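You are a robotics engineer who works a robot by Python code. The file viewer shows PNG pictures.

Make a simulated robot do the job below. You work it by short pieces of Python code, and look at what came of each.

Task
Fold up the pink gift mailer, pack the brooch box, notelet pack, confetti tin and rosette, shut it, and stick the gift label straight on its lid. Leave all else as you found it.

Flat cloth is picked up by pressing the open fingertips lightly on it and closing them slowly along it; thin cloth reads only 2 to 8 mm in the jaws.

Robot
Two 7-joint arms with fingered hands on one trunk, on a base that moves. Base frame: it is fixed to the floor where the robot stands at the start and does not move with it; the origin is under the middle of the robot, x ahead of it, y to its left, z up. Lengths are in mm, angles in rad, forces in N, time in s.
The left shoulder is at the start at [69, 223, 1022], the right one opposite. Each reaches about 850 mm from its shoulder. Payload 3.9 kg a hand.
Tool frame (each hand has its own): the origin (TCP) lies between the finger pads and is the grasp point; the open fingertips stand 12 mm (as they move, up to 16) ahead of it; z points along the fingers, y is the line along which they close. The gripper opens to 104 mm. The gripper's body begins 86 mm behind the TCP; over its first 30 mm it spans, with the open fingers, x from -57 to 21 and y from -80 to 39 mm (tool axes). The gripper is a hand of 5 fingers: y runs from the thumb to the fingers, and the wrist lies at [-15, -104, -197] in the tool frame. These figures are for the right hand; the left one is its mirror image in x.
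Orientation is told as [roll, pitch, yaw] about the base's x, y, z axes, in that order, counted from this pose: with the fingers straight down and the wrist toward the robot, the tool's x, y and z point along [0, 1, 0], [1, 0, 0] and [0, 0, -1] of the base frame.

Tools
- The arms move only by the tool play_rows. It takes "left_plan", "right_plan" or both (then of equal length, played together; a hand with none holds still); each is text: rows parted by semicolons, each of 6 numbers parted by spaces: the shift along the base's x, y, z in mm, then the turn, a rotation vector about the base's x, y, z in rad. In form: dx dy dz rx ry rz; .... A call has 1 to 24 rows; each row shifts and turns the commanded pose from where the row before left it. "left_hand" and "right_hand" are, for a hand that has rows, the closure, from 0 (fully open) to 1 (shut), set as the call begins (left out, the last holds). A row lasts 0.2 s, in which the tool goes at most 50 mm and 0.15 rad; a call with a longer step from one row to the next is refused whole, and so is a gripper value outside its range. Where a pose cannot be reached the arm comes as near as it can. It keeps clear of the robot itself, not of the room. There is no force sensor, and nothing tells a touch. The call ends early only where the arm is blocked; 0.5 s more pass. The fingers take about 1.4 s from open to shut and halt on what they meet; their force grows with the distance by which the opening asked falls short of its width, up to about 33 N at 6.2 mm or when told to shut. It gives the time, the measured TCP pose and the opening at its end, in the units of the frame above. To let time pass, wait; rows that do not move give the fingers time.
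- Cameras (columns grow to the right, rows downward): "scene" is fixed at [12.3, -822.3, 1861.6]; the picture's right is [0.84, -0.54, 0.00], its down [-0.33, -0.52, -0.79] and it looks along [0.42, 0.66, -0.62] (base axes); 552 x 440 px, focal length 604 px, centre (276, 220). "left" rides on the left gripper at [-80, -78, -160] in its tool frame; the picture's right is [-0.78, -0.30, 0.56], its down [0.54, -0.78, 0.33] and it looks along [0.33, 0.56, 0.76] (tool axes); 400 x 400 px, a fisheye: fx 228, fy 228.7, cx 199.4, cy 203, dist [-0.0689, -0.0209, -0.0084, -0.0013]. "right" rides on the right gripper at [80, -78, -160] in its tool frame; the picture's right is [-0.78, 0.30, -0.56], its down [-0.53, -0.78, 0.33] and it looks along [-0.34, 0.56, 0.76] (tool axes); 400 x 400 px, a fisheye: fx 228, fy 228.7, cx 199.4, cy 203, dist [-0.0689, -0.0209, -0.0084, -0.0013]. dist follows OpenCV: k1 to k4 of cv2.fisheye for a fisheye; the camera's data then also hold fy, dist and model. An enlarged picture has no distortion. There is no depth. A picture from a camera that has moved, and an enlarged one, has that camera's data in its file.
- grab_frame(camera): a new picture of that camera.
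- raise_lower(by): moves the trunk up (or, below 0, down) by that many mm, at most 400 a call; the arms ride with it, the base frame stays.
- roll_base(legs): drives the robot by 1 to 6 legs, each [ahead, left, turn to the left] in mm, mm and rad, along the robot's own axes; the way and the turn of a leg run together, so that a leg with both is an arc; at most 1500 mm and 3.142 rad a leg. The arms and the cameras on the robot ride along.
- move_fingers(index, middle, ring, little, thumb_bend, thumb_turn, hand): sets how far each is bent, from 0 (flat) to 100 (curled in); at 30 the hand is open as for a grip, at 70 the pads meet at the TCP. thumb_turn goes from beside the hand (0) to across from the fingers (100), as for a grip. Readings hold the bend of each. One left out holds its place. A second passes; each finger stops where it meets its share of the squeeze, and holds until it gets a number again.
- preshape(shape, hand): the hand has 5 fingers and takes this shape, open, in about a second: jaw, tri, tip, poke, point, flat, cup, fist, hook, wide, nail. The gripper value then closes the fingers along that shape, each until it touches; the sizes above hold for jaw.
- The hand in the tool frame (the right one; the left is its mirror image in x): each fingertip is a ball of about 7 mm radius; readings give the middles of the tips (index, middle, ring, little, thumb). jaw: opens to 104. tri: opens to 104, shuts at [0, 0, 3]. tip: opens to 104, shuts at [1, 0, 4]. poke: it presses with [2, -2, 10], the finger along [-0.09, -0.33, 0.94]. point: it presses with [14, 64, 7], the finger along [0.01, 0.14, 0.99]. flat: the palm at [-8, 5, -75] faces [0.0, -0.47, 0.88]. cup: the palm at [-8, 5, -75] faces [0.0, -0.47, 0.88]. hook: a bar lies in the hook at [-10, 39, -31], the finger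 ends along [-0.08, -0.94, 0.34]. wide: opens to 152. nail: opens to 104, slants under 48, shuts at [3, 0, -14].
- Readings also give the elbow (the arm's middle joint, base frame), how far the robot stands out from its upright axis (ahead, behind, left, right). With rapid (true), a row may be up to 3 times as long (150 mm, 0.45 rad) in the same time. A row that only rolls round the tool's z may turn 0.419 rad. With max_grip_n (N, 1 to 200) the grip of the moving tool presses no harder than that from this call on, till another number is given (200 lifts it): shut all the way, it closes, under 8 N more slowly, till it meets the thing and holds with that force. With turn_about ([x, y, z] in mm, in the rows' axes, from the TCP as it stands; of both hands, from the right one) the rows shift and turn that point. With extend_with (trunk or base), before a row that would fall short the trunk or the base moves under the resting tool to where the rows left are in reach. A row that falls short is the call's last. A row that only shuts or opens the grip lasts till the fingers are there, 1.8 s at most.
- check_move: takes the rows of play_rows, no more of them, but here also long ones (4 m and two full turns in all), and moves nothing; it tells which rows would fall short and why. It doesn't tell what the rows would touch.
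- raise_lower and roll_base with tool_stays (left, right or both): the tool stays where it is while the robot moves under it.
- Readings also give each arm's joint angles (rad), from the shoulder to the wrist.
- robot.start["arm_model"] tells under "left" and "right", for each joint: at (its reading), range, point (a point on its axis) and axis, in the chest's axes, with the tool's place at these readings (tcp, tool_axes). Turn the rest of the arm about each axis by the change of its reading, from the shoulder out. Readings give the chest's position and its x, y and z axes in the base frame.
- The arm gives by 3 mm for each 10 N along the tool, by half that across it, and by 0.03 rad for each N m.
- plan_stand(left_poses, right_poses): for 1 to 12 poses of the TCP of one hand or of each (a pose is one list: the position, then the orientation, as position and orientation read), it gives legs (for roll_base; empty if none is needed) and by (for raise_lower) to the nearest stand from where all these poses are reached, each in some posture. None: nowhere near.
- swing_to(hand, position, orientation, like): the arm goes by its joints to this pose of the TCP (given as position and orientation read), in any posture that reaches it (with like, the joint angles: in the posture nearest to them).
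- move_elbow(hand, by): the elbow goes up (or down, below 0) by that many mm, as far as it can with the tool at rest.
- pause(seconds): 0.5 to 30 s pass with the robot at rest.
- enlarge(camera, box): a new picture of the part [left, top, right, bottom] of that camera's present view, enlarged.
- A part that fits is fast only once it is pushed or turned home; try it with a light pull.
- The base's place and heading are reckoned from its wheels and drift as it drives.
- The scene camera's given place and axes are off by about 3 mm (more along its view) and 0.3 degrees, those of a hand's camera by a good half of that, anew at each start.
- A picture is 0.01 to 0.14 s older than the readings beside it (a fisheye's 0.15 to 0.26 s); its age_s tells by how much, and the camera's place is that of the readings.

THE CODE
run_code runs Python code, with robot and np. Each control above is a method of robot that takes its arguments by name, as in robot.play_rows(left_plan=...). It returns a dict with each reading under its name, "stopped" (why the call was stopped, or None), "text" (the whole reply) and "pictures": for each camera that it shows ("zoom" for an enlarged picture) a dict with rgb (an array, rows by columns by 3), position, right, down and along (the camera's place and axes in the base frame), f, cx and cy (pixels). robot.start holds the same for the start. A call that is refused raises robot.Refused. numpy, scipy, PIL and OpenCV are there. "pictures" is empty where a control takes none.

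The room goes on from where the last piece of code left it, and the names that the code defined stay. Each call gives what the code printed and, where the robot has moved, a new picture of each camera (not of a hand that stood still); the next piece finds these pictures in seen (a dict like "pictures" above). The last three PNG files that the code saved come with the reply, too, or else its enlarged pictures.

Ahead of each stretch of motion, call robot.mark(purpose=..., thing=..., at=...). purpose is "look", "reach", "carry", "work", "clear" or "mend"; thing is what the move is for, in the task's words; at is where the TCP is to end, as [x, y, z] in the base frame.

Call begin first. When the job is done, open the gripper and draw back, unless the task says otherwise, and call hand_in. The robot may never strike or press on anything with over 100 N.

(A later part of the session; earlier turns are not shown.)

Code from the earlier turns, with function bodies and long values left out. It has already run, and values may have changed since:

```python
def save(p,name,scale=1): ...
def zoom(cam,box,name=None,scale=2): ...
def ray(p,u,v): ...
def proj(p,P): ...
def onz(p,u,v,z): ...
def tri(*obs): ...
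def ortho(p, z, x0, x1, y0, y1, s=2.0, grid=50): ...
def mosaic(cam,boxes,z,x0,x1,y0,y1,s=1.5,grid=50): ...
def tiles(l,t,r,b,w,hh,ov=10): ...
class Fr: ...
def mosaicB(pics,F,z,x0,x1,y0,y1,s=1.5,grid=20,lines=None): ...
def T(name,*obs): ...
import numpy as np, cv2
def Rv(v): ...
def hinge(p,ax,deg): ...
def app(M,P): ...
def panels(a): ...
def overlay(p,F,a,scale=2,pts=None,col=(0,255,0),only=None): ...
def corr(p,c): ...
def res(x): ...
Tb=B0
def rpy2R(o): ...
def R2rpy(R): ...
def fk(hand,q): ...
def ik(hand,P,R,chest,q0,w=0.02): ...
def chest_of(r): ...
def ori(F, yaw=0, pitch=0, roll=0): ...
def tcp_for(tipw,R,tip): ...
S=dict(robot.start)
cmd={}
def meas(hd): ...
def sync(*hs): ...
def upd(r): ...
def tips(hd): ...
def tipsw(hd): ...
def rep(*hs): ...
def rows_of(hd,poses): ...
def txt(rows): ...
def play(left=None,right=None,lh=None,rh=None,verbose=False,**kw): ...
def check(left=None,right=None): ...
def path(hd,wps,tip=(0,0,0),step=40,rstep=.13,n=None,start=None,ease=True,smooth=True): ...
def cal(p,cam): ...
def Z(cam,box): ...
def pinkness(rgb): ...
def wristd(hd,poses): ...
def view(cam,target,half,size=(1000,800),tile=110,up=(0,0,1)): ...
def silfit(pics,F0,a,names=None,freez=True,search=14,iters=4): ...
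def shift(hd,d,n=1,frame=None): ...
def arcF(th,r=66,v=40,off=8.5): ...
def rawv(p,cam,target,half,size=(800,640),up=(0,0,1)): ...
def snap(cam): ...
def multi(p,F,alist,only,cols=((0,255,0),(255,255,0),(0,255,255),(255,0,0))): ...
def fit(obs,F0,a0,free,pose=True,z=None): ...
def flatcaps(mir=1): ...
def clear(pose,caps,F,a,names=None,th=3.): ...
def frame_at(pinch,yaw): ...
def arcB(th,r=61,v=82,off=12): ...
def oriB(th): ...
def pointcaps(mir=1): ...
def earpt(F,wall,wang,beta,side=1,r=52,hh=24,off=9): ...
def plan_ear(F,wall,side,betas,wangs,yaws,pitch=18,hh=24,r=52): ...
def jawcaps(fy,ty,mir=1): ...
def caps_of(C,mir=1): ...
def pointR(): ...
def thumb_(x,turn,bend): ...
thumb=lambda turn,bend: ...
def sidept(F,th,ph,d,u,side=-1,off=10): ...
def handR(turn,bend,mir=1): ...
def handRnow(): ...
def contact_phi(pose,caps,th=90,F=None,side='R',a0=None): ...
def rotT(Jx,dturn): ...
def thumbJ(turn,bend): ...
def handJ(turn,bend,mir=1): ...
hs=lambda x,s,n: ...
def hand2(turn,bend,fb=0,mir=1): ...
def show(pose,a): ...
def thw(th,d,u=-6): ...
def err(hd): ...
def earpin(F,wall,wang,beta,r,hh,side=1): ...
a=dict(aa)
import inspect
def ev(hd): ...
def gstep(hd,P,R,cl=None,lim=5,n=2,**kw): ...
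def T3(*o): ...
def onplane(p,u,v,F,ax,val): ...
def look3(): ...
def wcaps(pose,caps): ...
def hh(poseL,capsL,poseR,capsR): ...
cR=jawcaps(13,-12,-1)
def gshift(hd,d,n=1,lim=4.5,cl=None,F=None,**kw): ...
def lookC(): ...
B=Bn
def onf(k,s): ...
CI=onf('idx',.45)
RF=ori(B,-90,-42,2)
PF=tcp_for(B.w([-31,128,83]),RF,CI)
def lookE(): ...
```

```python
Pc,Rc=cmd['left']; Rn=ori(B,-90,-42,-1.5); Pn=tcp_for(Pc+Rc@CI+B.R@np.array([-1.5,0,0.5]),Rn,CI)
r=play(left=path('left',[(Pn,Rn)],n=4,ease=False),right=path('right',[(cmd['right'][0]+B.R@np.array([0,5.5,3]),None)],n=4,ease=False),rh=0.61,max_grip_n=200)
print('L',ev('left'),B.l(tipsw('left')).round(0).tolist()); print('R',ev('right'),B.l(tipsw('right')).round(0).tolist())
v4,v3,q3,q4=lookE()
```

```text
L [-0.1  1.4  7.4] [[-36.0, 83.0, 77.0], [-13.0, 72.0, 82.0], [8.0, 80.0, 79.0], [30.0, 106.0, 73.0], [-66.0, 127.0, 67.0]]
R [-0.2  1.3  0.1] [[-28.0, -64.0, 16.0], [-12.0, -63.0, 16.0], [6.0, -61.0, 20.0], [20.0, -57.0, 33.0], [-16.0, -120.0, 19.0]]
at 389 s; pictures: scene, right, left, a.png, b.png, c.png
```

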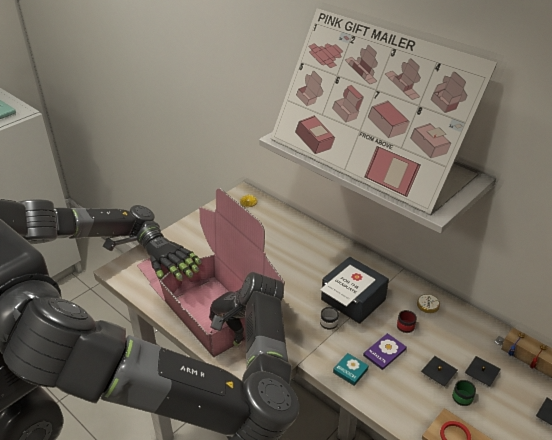

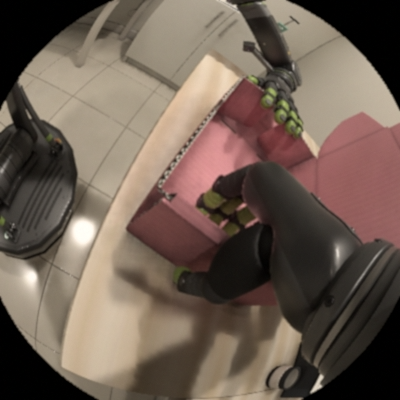

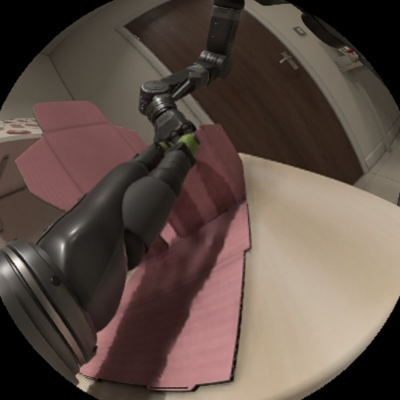

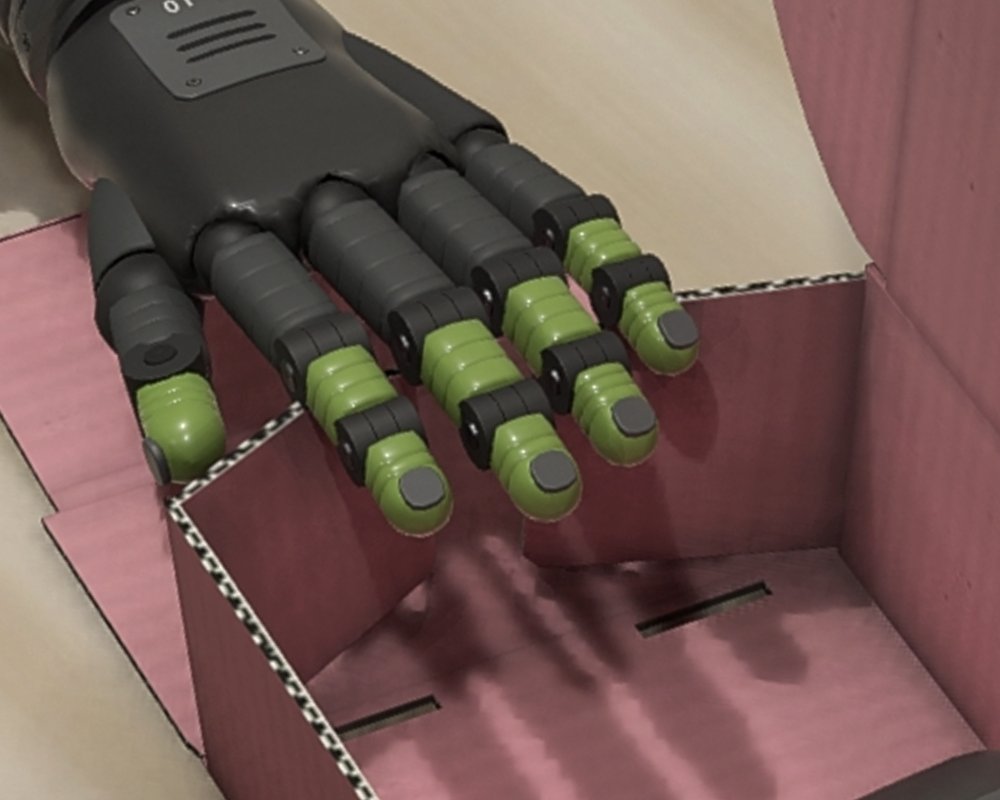

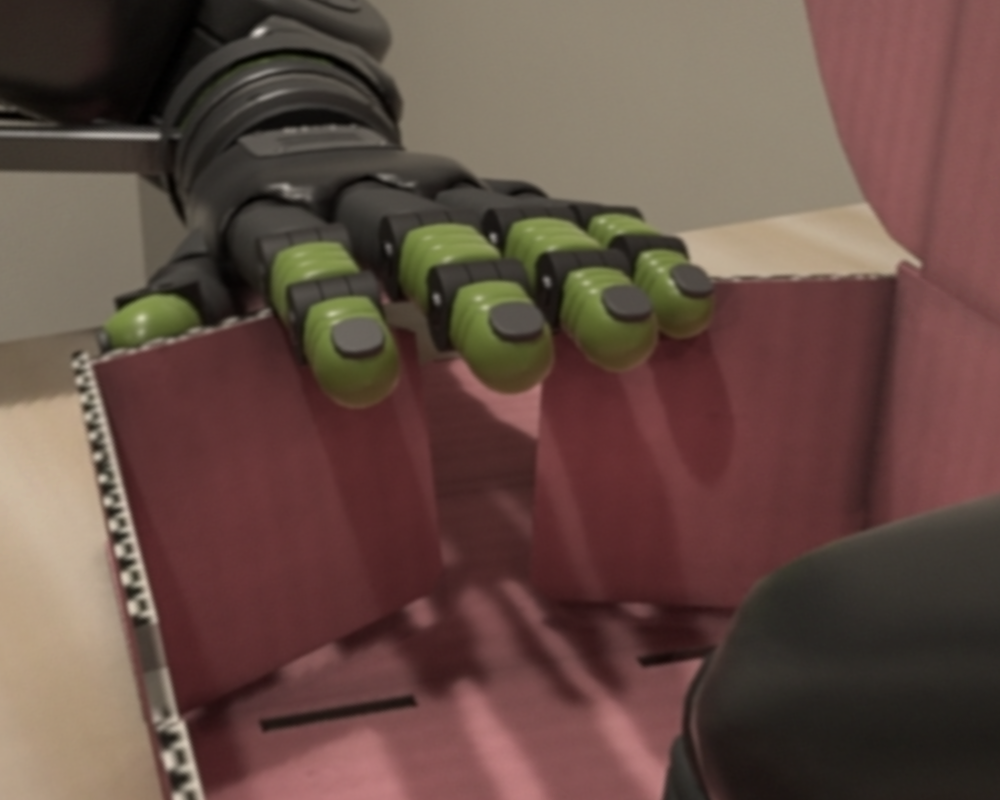

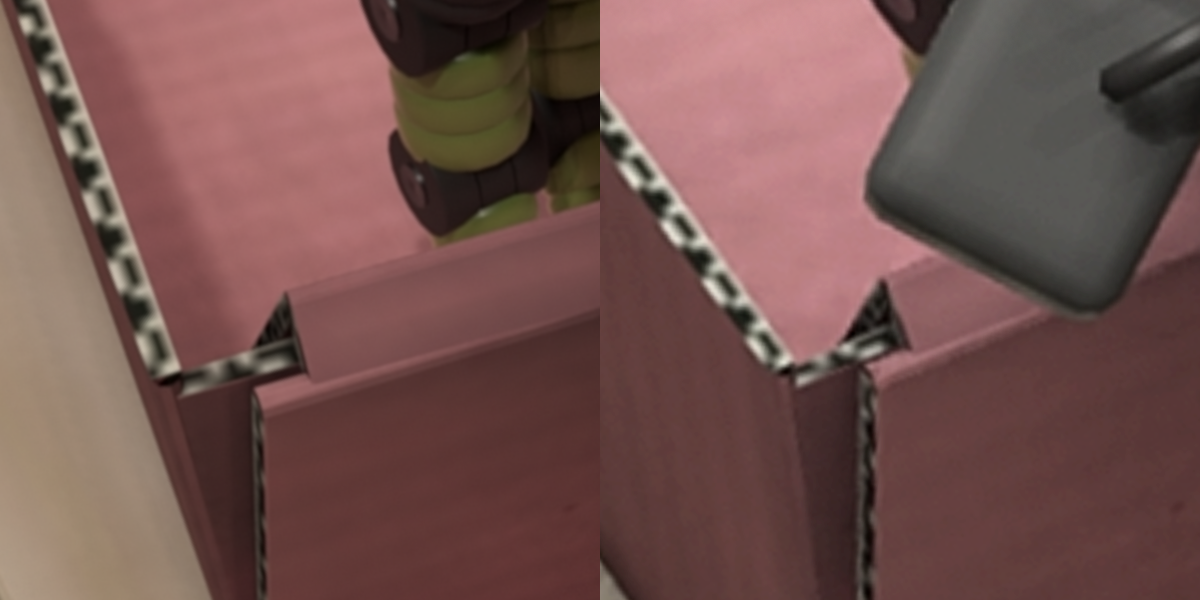

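```python
ok=gshift('left',[0.5,9.5,0],n=3,lim=9)
print(B.l(tipsw('left')).round(0).tolist())
v4,v3,q3,q4=lookE()
```

```text
left t None err [0.5 1.7 6.3] gap 0.0 bend [0.0, 0.0, 0.0, 0.0, 70.0, 0.0] tips [[-37.0, 92.0, 77.0], [-13.0, 82.0, 81.0], [-65.0, 137.0, 66.0]]
[[-37.0, 92.0, 77.0], [-13.0, 82.0, 81.0], [8.0, 90.0, 78.0], [31.0, 116.0, 72.0], [-65.0, 137.0, 66.0]]
at 391 s; pictures: scene, left, a.png, b.png, c.png
```

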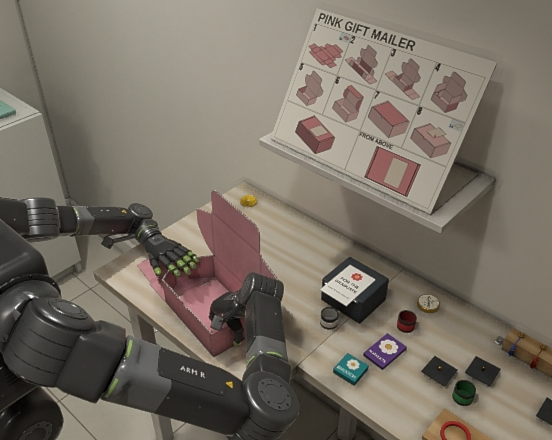

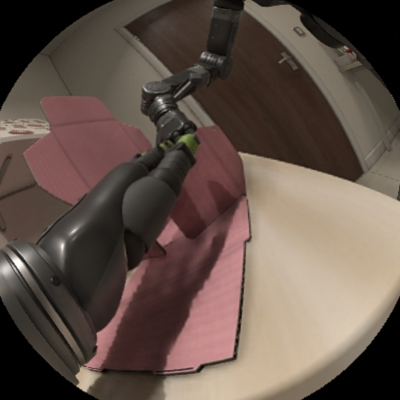

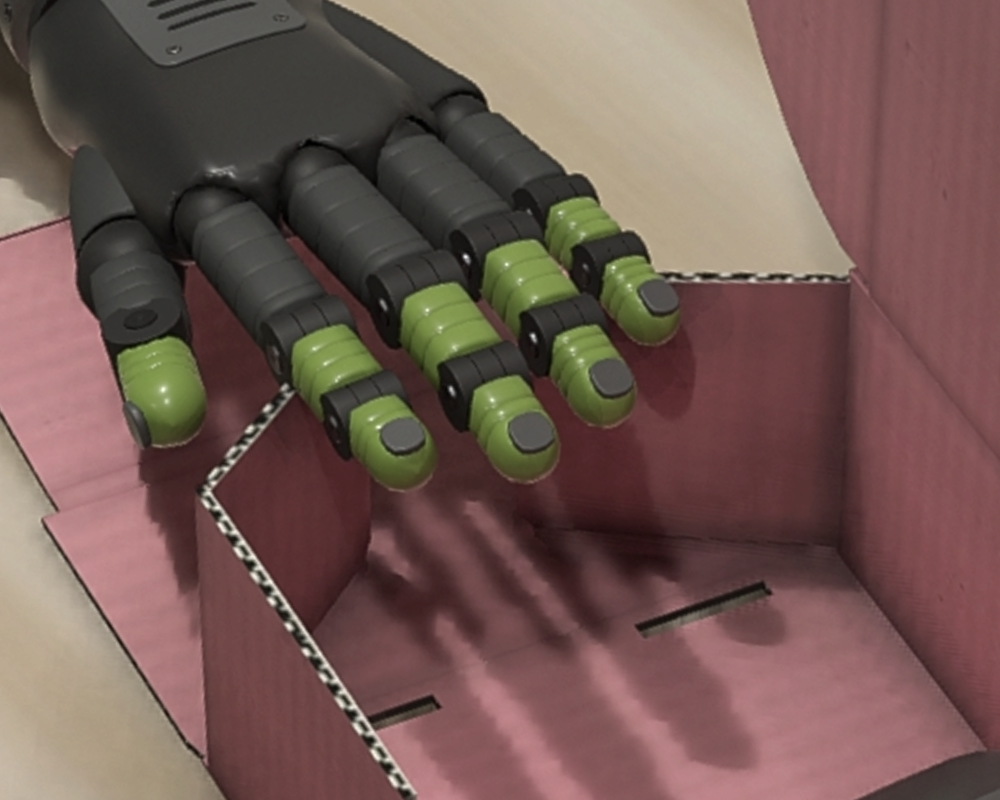

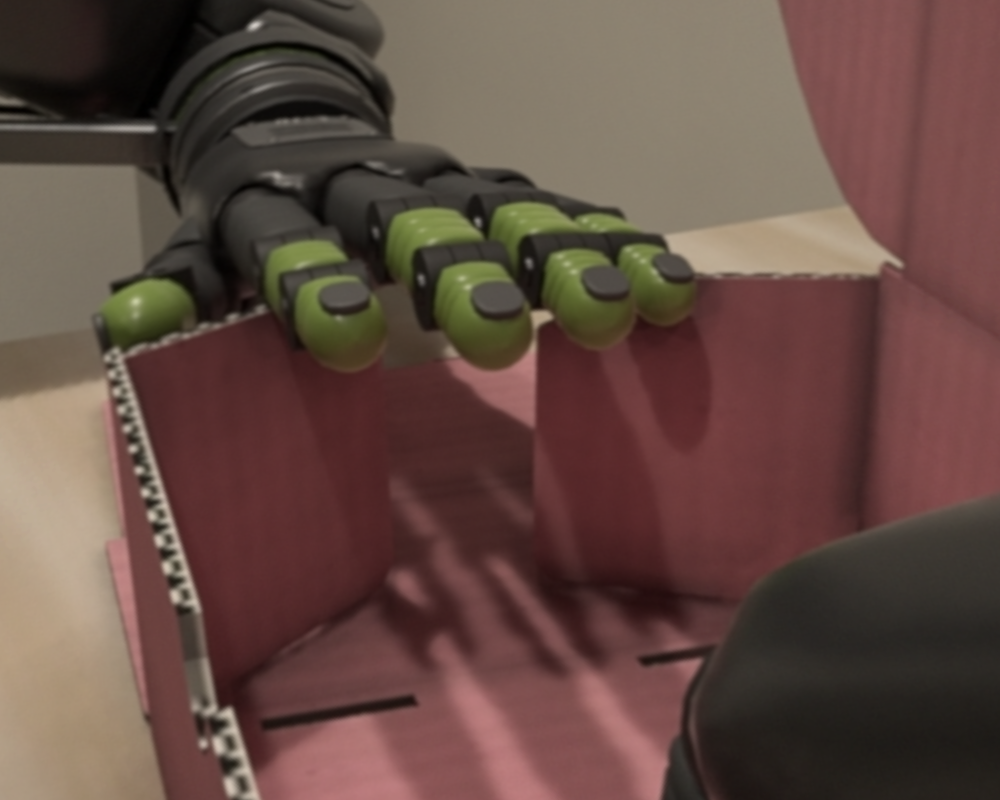

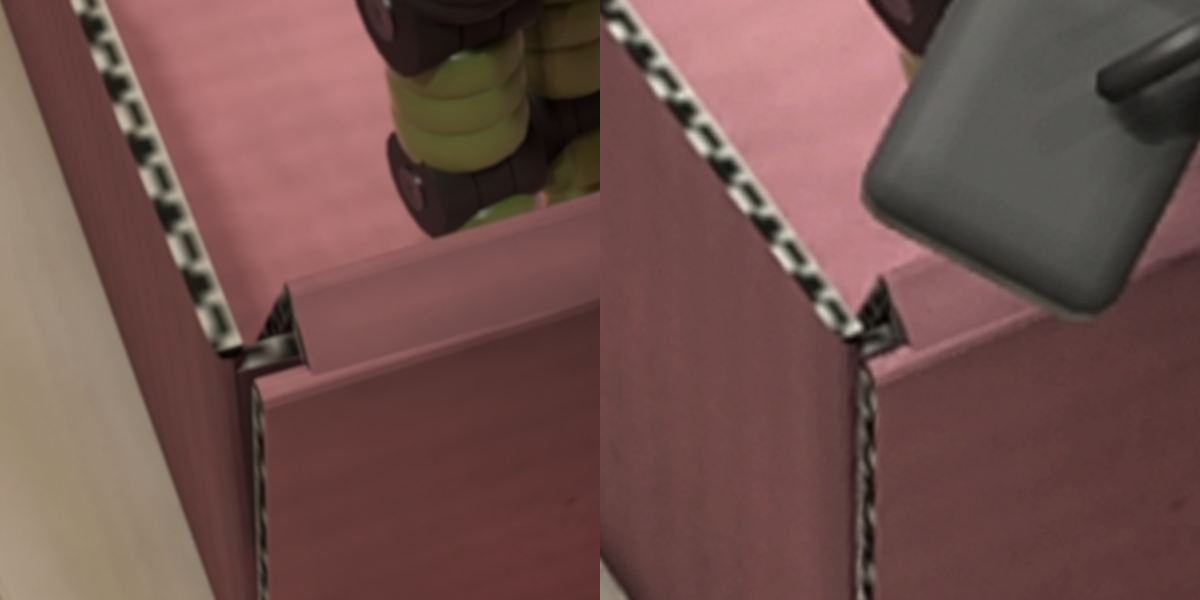

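```python
robot.mark(purpose="work",thing="pink gift mailer, right inner side wall into its slots",at=B.w([-16,-103.5,19]).round().tolist())
p0=B.l(cmd['right'][0]); print(p0)
ok=gstep('right',B.w([p0[0],-100.5,21]),ori(B,90,1),0.8,n=3)
if ok: ok=gstep('right',B.w([p0[0],-103.5,19]),ori(B,90,3),1.0,n=3)
print('L',ev('left'))
v4,v3,q3,q4=lookE()
```

```text
[-19.1 -93.1  21. ]
right t None err [-0.5 -6.1 -0.4] gap 18.7 bend [69.0, 68.0, 64.0, 63.0, 64.0, 100.0] tips [[-24.0, -95.0, 19.0], [-8.0, -93.0, 19.0], [-20.0, -113.0, 21.0]]
L [2.1 1.1 9.3]
at 393 s; pictures: scene, right, left, a.png, b.png, c.png
```

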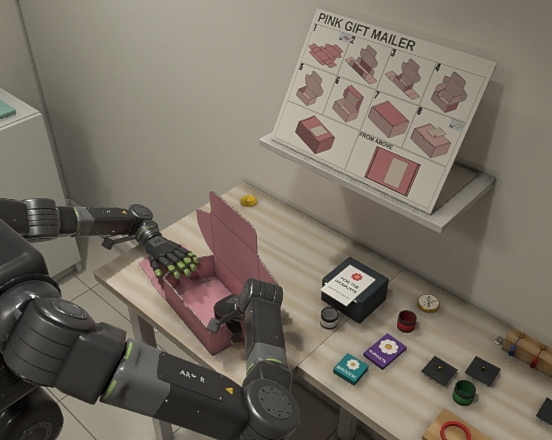

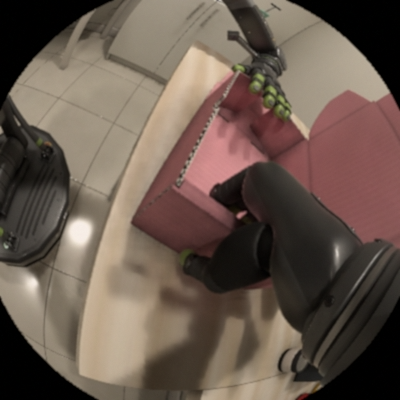

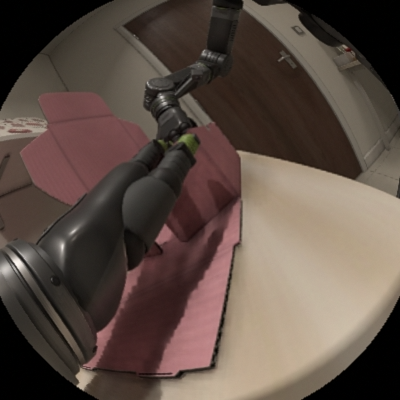

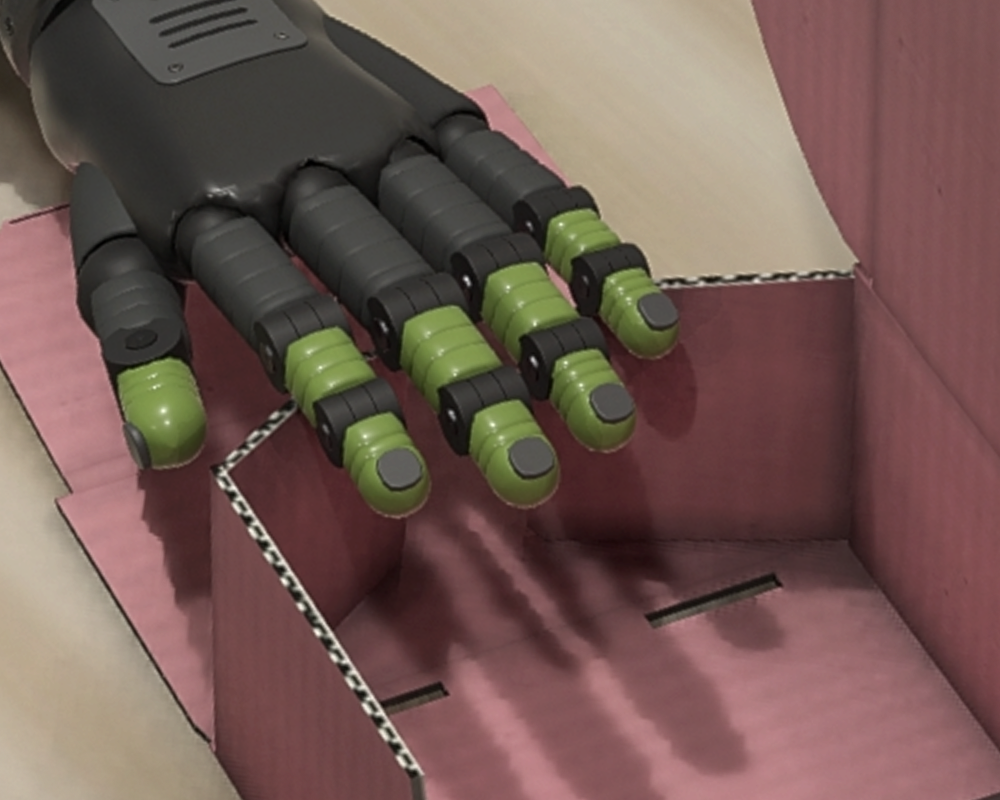

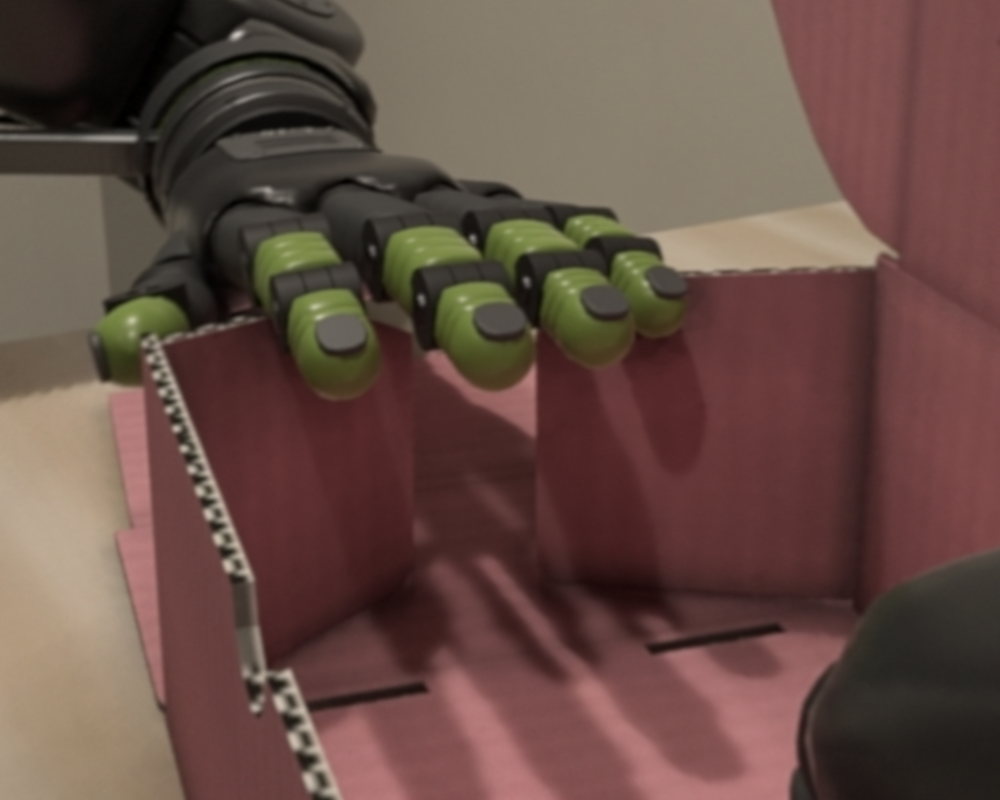

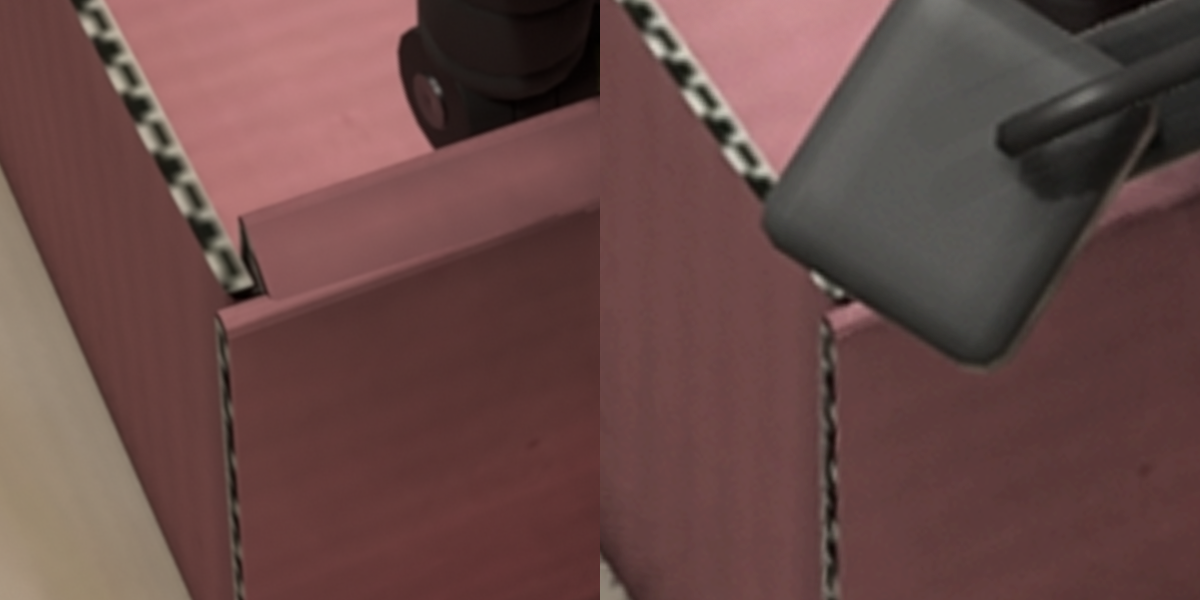

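```python
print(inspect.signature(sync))
r=robot.grab_frame(camera='scene'); print(r['text'][:1500]); print([k for k in r.keys()])
rep('left','right'); print(chest_of(S)[0], Tb.l(chest_of(S)[0]))
v1=view('scene',B.w([0,-40,70]),200,size=(1200,1000)); save(overlay(v1,B,dict(a,front=90,back=90,iR=180),1),'a.png')
v3=view('right',B.w([-20,-105,50]),90); save(overlay(v3,B,dict(a,front=90,back=90,iR=180),1,only=['sR','front']),'b.png')
```

```text
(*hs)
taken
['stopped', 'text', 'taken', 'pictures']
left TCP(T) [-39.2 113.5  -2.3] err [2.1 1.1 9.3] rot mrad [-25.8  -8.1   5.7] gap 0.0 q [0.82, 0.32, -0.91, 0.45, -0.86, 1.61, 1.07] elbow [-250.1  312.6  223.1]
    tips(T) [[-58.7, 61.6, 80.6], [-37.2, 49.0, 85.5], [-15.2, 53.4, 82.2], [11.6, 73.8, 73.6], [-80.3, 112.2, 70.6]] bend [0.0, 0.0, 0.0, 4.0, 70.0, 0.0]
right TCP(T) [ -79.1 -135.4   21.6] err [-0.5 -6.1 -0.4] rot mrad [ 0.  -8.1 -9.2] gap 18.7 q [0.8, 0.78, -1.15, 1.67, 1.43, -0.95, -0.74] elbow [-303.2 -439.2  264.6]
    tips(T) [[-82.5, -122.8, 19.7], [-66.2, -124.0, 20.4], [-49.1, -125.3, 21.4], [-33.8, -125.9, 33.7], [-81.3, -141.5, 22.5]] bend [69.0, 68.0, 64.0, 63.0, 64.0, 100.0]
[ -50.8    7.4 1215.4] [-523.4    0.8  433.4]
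at 393 s; pictures: a.png, b.png
```

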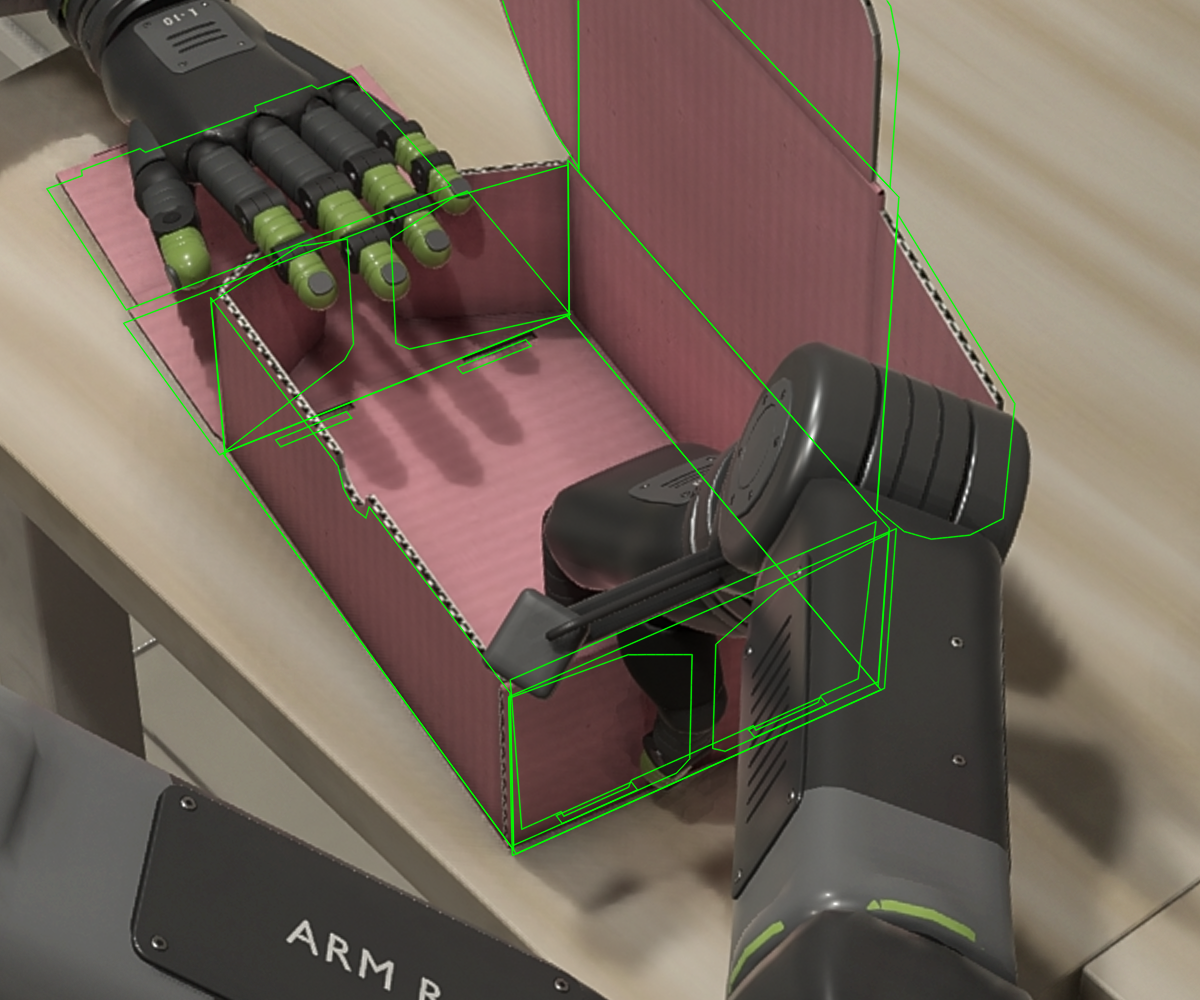

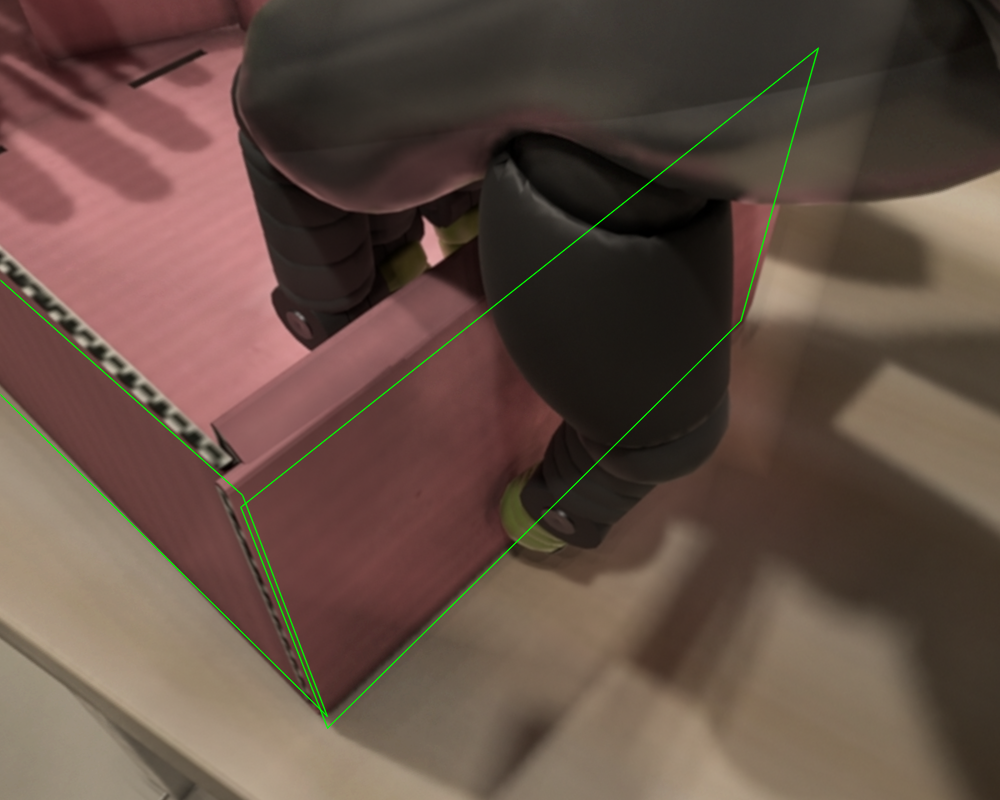

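```python
robot.mark(purpose="mend",thing="pink gift mailer, right side wall's top strip",at=B.w([0,-93,24]).round().tolist())
pR=path('right',[(B.w([-19,-97,23]),ori(B,90,0))],n=3,ease=False)
pR+=path('right',[(B.w([0,-92.5,24]),ori(B,90,0))],n=3,ease=False,start=pR[-1])
pL=path('left',[(cmd['left'][0]+B.R@np.array([0,0,5]),None)],n=3,ease=False)
pL+=path('left',[(pL[-1][0]+B.R@np.array([0,-10,0.5]),None)],n=3,ease=False,start=pL[-1])
r=play(left=pL,right=pR,rh=0.62)
rep('left','right'); print(B.l(tipsw('right')).round(0).tolist())
v4,v3,q3,q4=lookE()
```

```text
left TCP(T) [-45.  103.2  -1.2] err [-2.   0.6  4.9] rot mrad [-14.  -15.9  -2. ] gap 0.0 q [0.79, 0.35, -0.91, 0.56, -0.86, 1.55, 1.12] elbow [-255.6  323.1  218.1]
    tips(T) [[-65.6, 51.4, 84.3], [-44.1, 37.6, 85.8], [-22.2, 41.9, 82.8], [4.5, 62.9, 71.9], [-86.7, 101.3, 71.4]] bend [0.0, 0.0, 0.0, 2.0, 70.0, 0.0]
right TCP(T) [ -57.8 -124.4   27.2] err [0.6 0.3 2.2] rot mrad [ 1.3 -4.3 -4.4] gap 39.7 q [0.83, 0.73, -1.13, 1.59, 1.47, -0.97, -0.78] elbow [-295.2 -425.   261.1]
    tips(T) [[-59.3, -96.6, 22.5], [-42.6, -99.9, 23.3], [-25.4, -101.7, 27.6], [-9.3, -103.8, 39.7], [-62.5, -151.5, 24.3]] bend [55.0, 54.0, 54.0, 55.0, 55.0, 100.0]
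[[-6.0, -65.0, 22.0], [11.0, -65.0, 22.0], [29.0, -64.0, 27.0], [45.0, -63.0, 39.0], [1.0, -120.0, 23.0]]
at 395 s; pictures: scene, right, left, a.png, b.png, c.png
```

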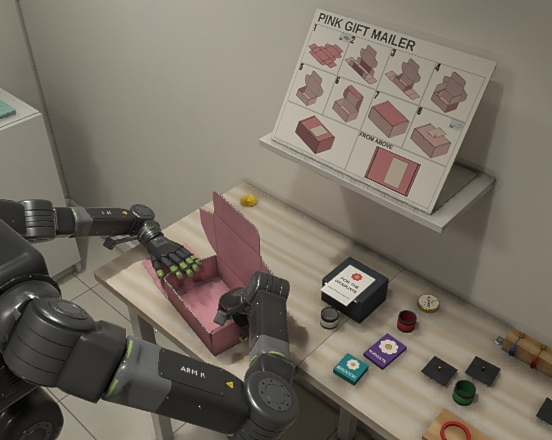

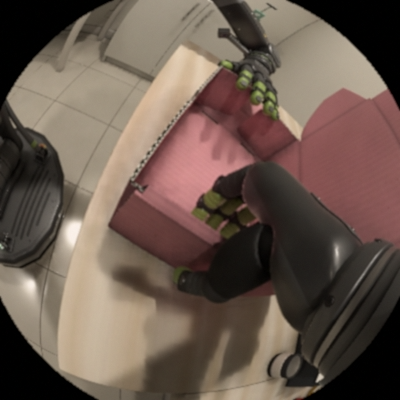

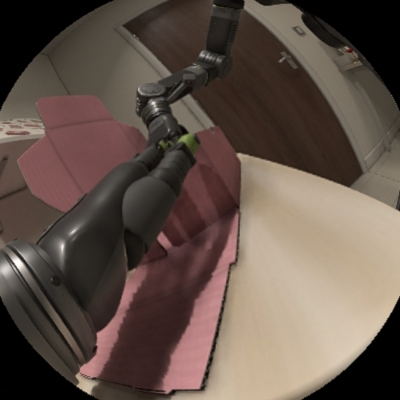

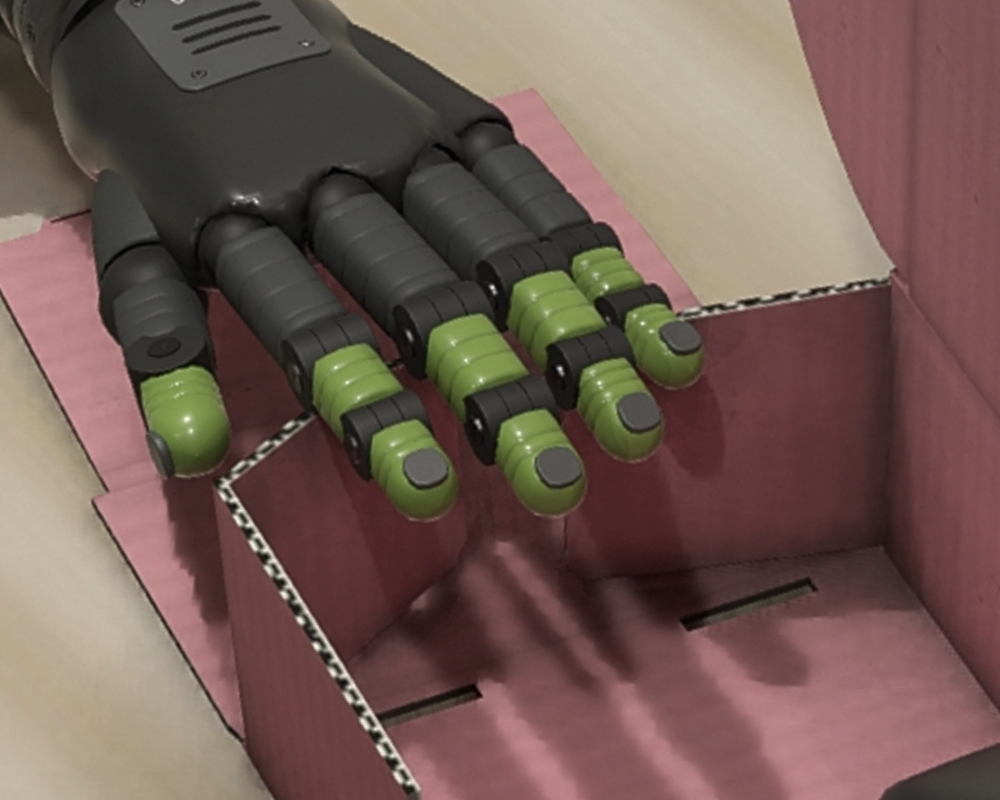

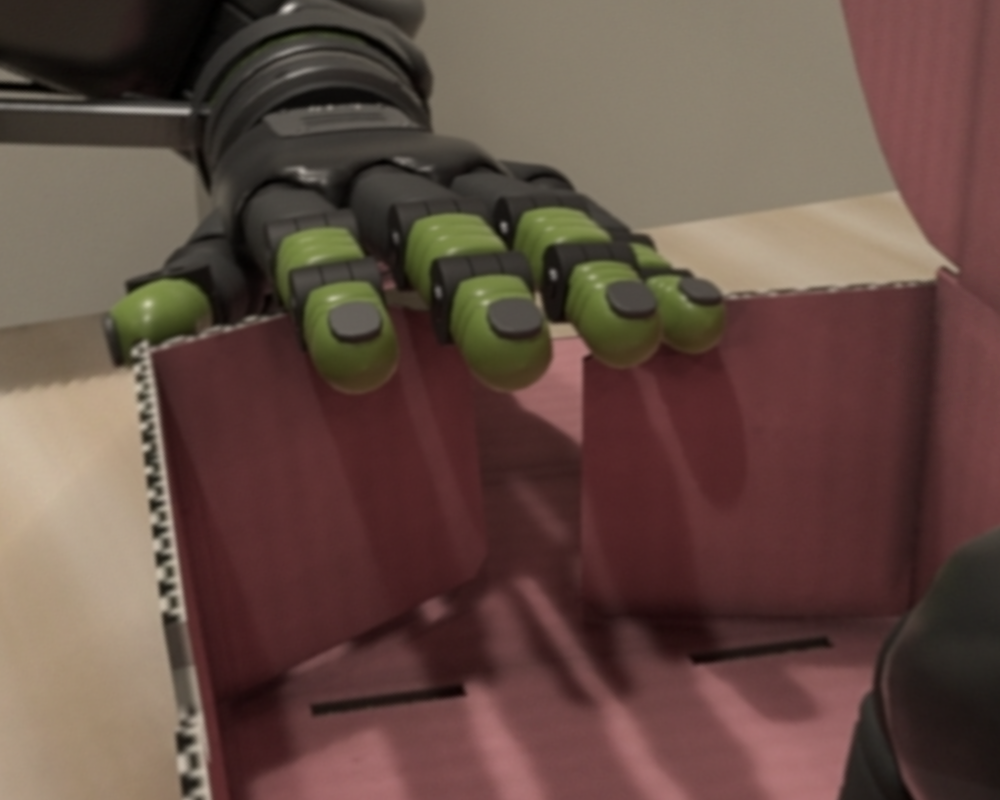

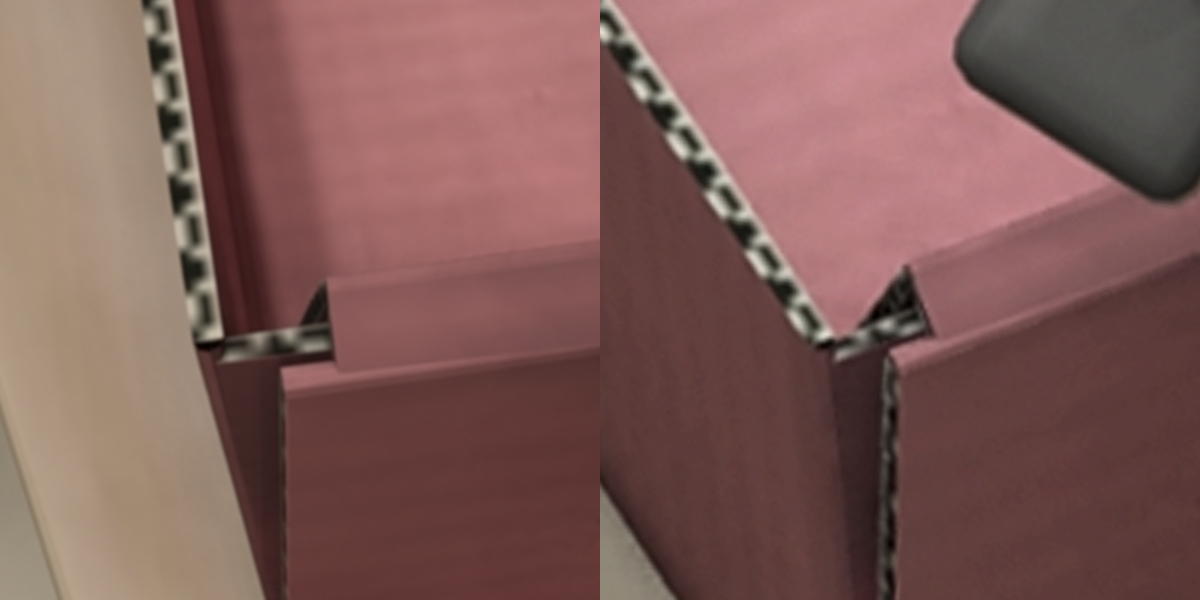

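```python
robot.mark(purpose="reach",thing="pink gift mailer, right side wall's top strip",at=B.w([-55,-100,105]).round().tolist())
P0,R0=cmd['left']
p1=path('left',[(P0+[0,0,30],None),(P0+B.R@np.array([-22,-25,95]),ori(B,-75,-40)),(B.w([-70,30,135]),ori(B,-40,-32))],step=45,rstep=.14)
print(len(p1),wristd('left',p1)); fc=flatcaps() if callable(flatcaps) else flatcaps
print([min(v[0] for k,v in clear(p,fc,B,dict(a,front=85,back=85),['front','lid','wL','wR','tuck']).items() if k!='table') for p in p1],[hh(p,fc,cmd['right'],cR)[0] for p in p1])
r=check(left=p1)
if 'every row' in r['text']:
    r=play(left=p1); r=upd(robot.preshape(shape='poke',hand='left'))
rep('left','right'); print(tips('left').round(1))
v1=view('scene',B.w([0,0,100]),240,size=(1200,1000)); save(v1['rgb'],'a.png')
v2=view('left',B.w([-40,-105,50]),100); save(v2['rgb'],'b.png')
v3=view('right',B.w([-50,-105,45]),90); save(v3['rgb'],'c.png')
```

```text
9 [608, 567, 512, 470, 431, 396, 364, 340, 331]
[15, 36, 58, 64, 69, 73, 77, 77, 76] [109.2, 113.1, 113.9, 113.1, 112.3, 109.8, 104.9, 96.1, 90.2]
every row is in reach
left fingertips at the last pose, as now bent (base frame): [[398.0, 74.0, 993.0], [420.0, 87.0, 992.0], [424.0, 109.0, 991.0], [417.0, 143.0, 986.0], [343.0, 77.0, 989.0]]
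left TCP(T) [-106.3    8.5  136. ] err [-0.2  0.5  0. ] rot mrad [ 2.7  2.3 -1.4] gap 0.0 q [0.14, 0.43, -0.55, 2.17, -2.51, 0.81, 3.0] elbow [-428.5  352.8  136.1]
    tips(T) [[-102.7, 1.5, 134.9], [-116.0, 34.6, 173.2], [-107.7, 50.0, 172.8], [-99.5, 61.5, 176.8], [-126.4, 14.9, 170.4]] bend [68.0, 92.0, 91.0, 91.0, 100.0, 94.0]
right TCP(T) [ -57.3 -126.4   25.6] err [ 1.1 -1.7  0.6] rot mrad [ 1.3 -4.3 -4.4] gap 40.3 q [0.83, 0.73, -1.13, 1.59, 1.47, -0.97, -0.79] elbow [-292.  -425.1  263.5]
    tips(T) [[-58.8, -98.9, 21.7], [-42.1, -101.9, 21.7], [-24.9, -103.7, 26.0], [-8.8, -105.8, 38.1], [-62.0, -153.5, 22.7]] bend [55.0, 54.0, 54.0, 55.0, 54.0, 100.0]
[[ -1.8   6.    5. ]
 [  9.3  -2.7 -45.4]
 [ 25.5  -8.4 -48.5]
 [ 39.2  -9.3 -53.8]
 [-11.3   3.  -38.6]]
at 398 s; pictures: scene, left, a.png, b.png, c.png
```

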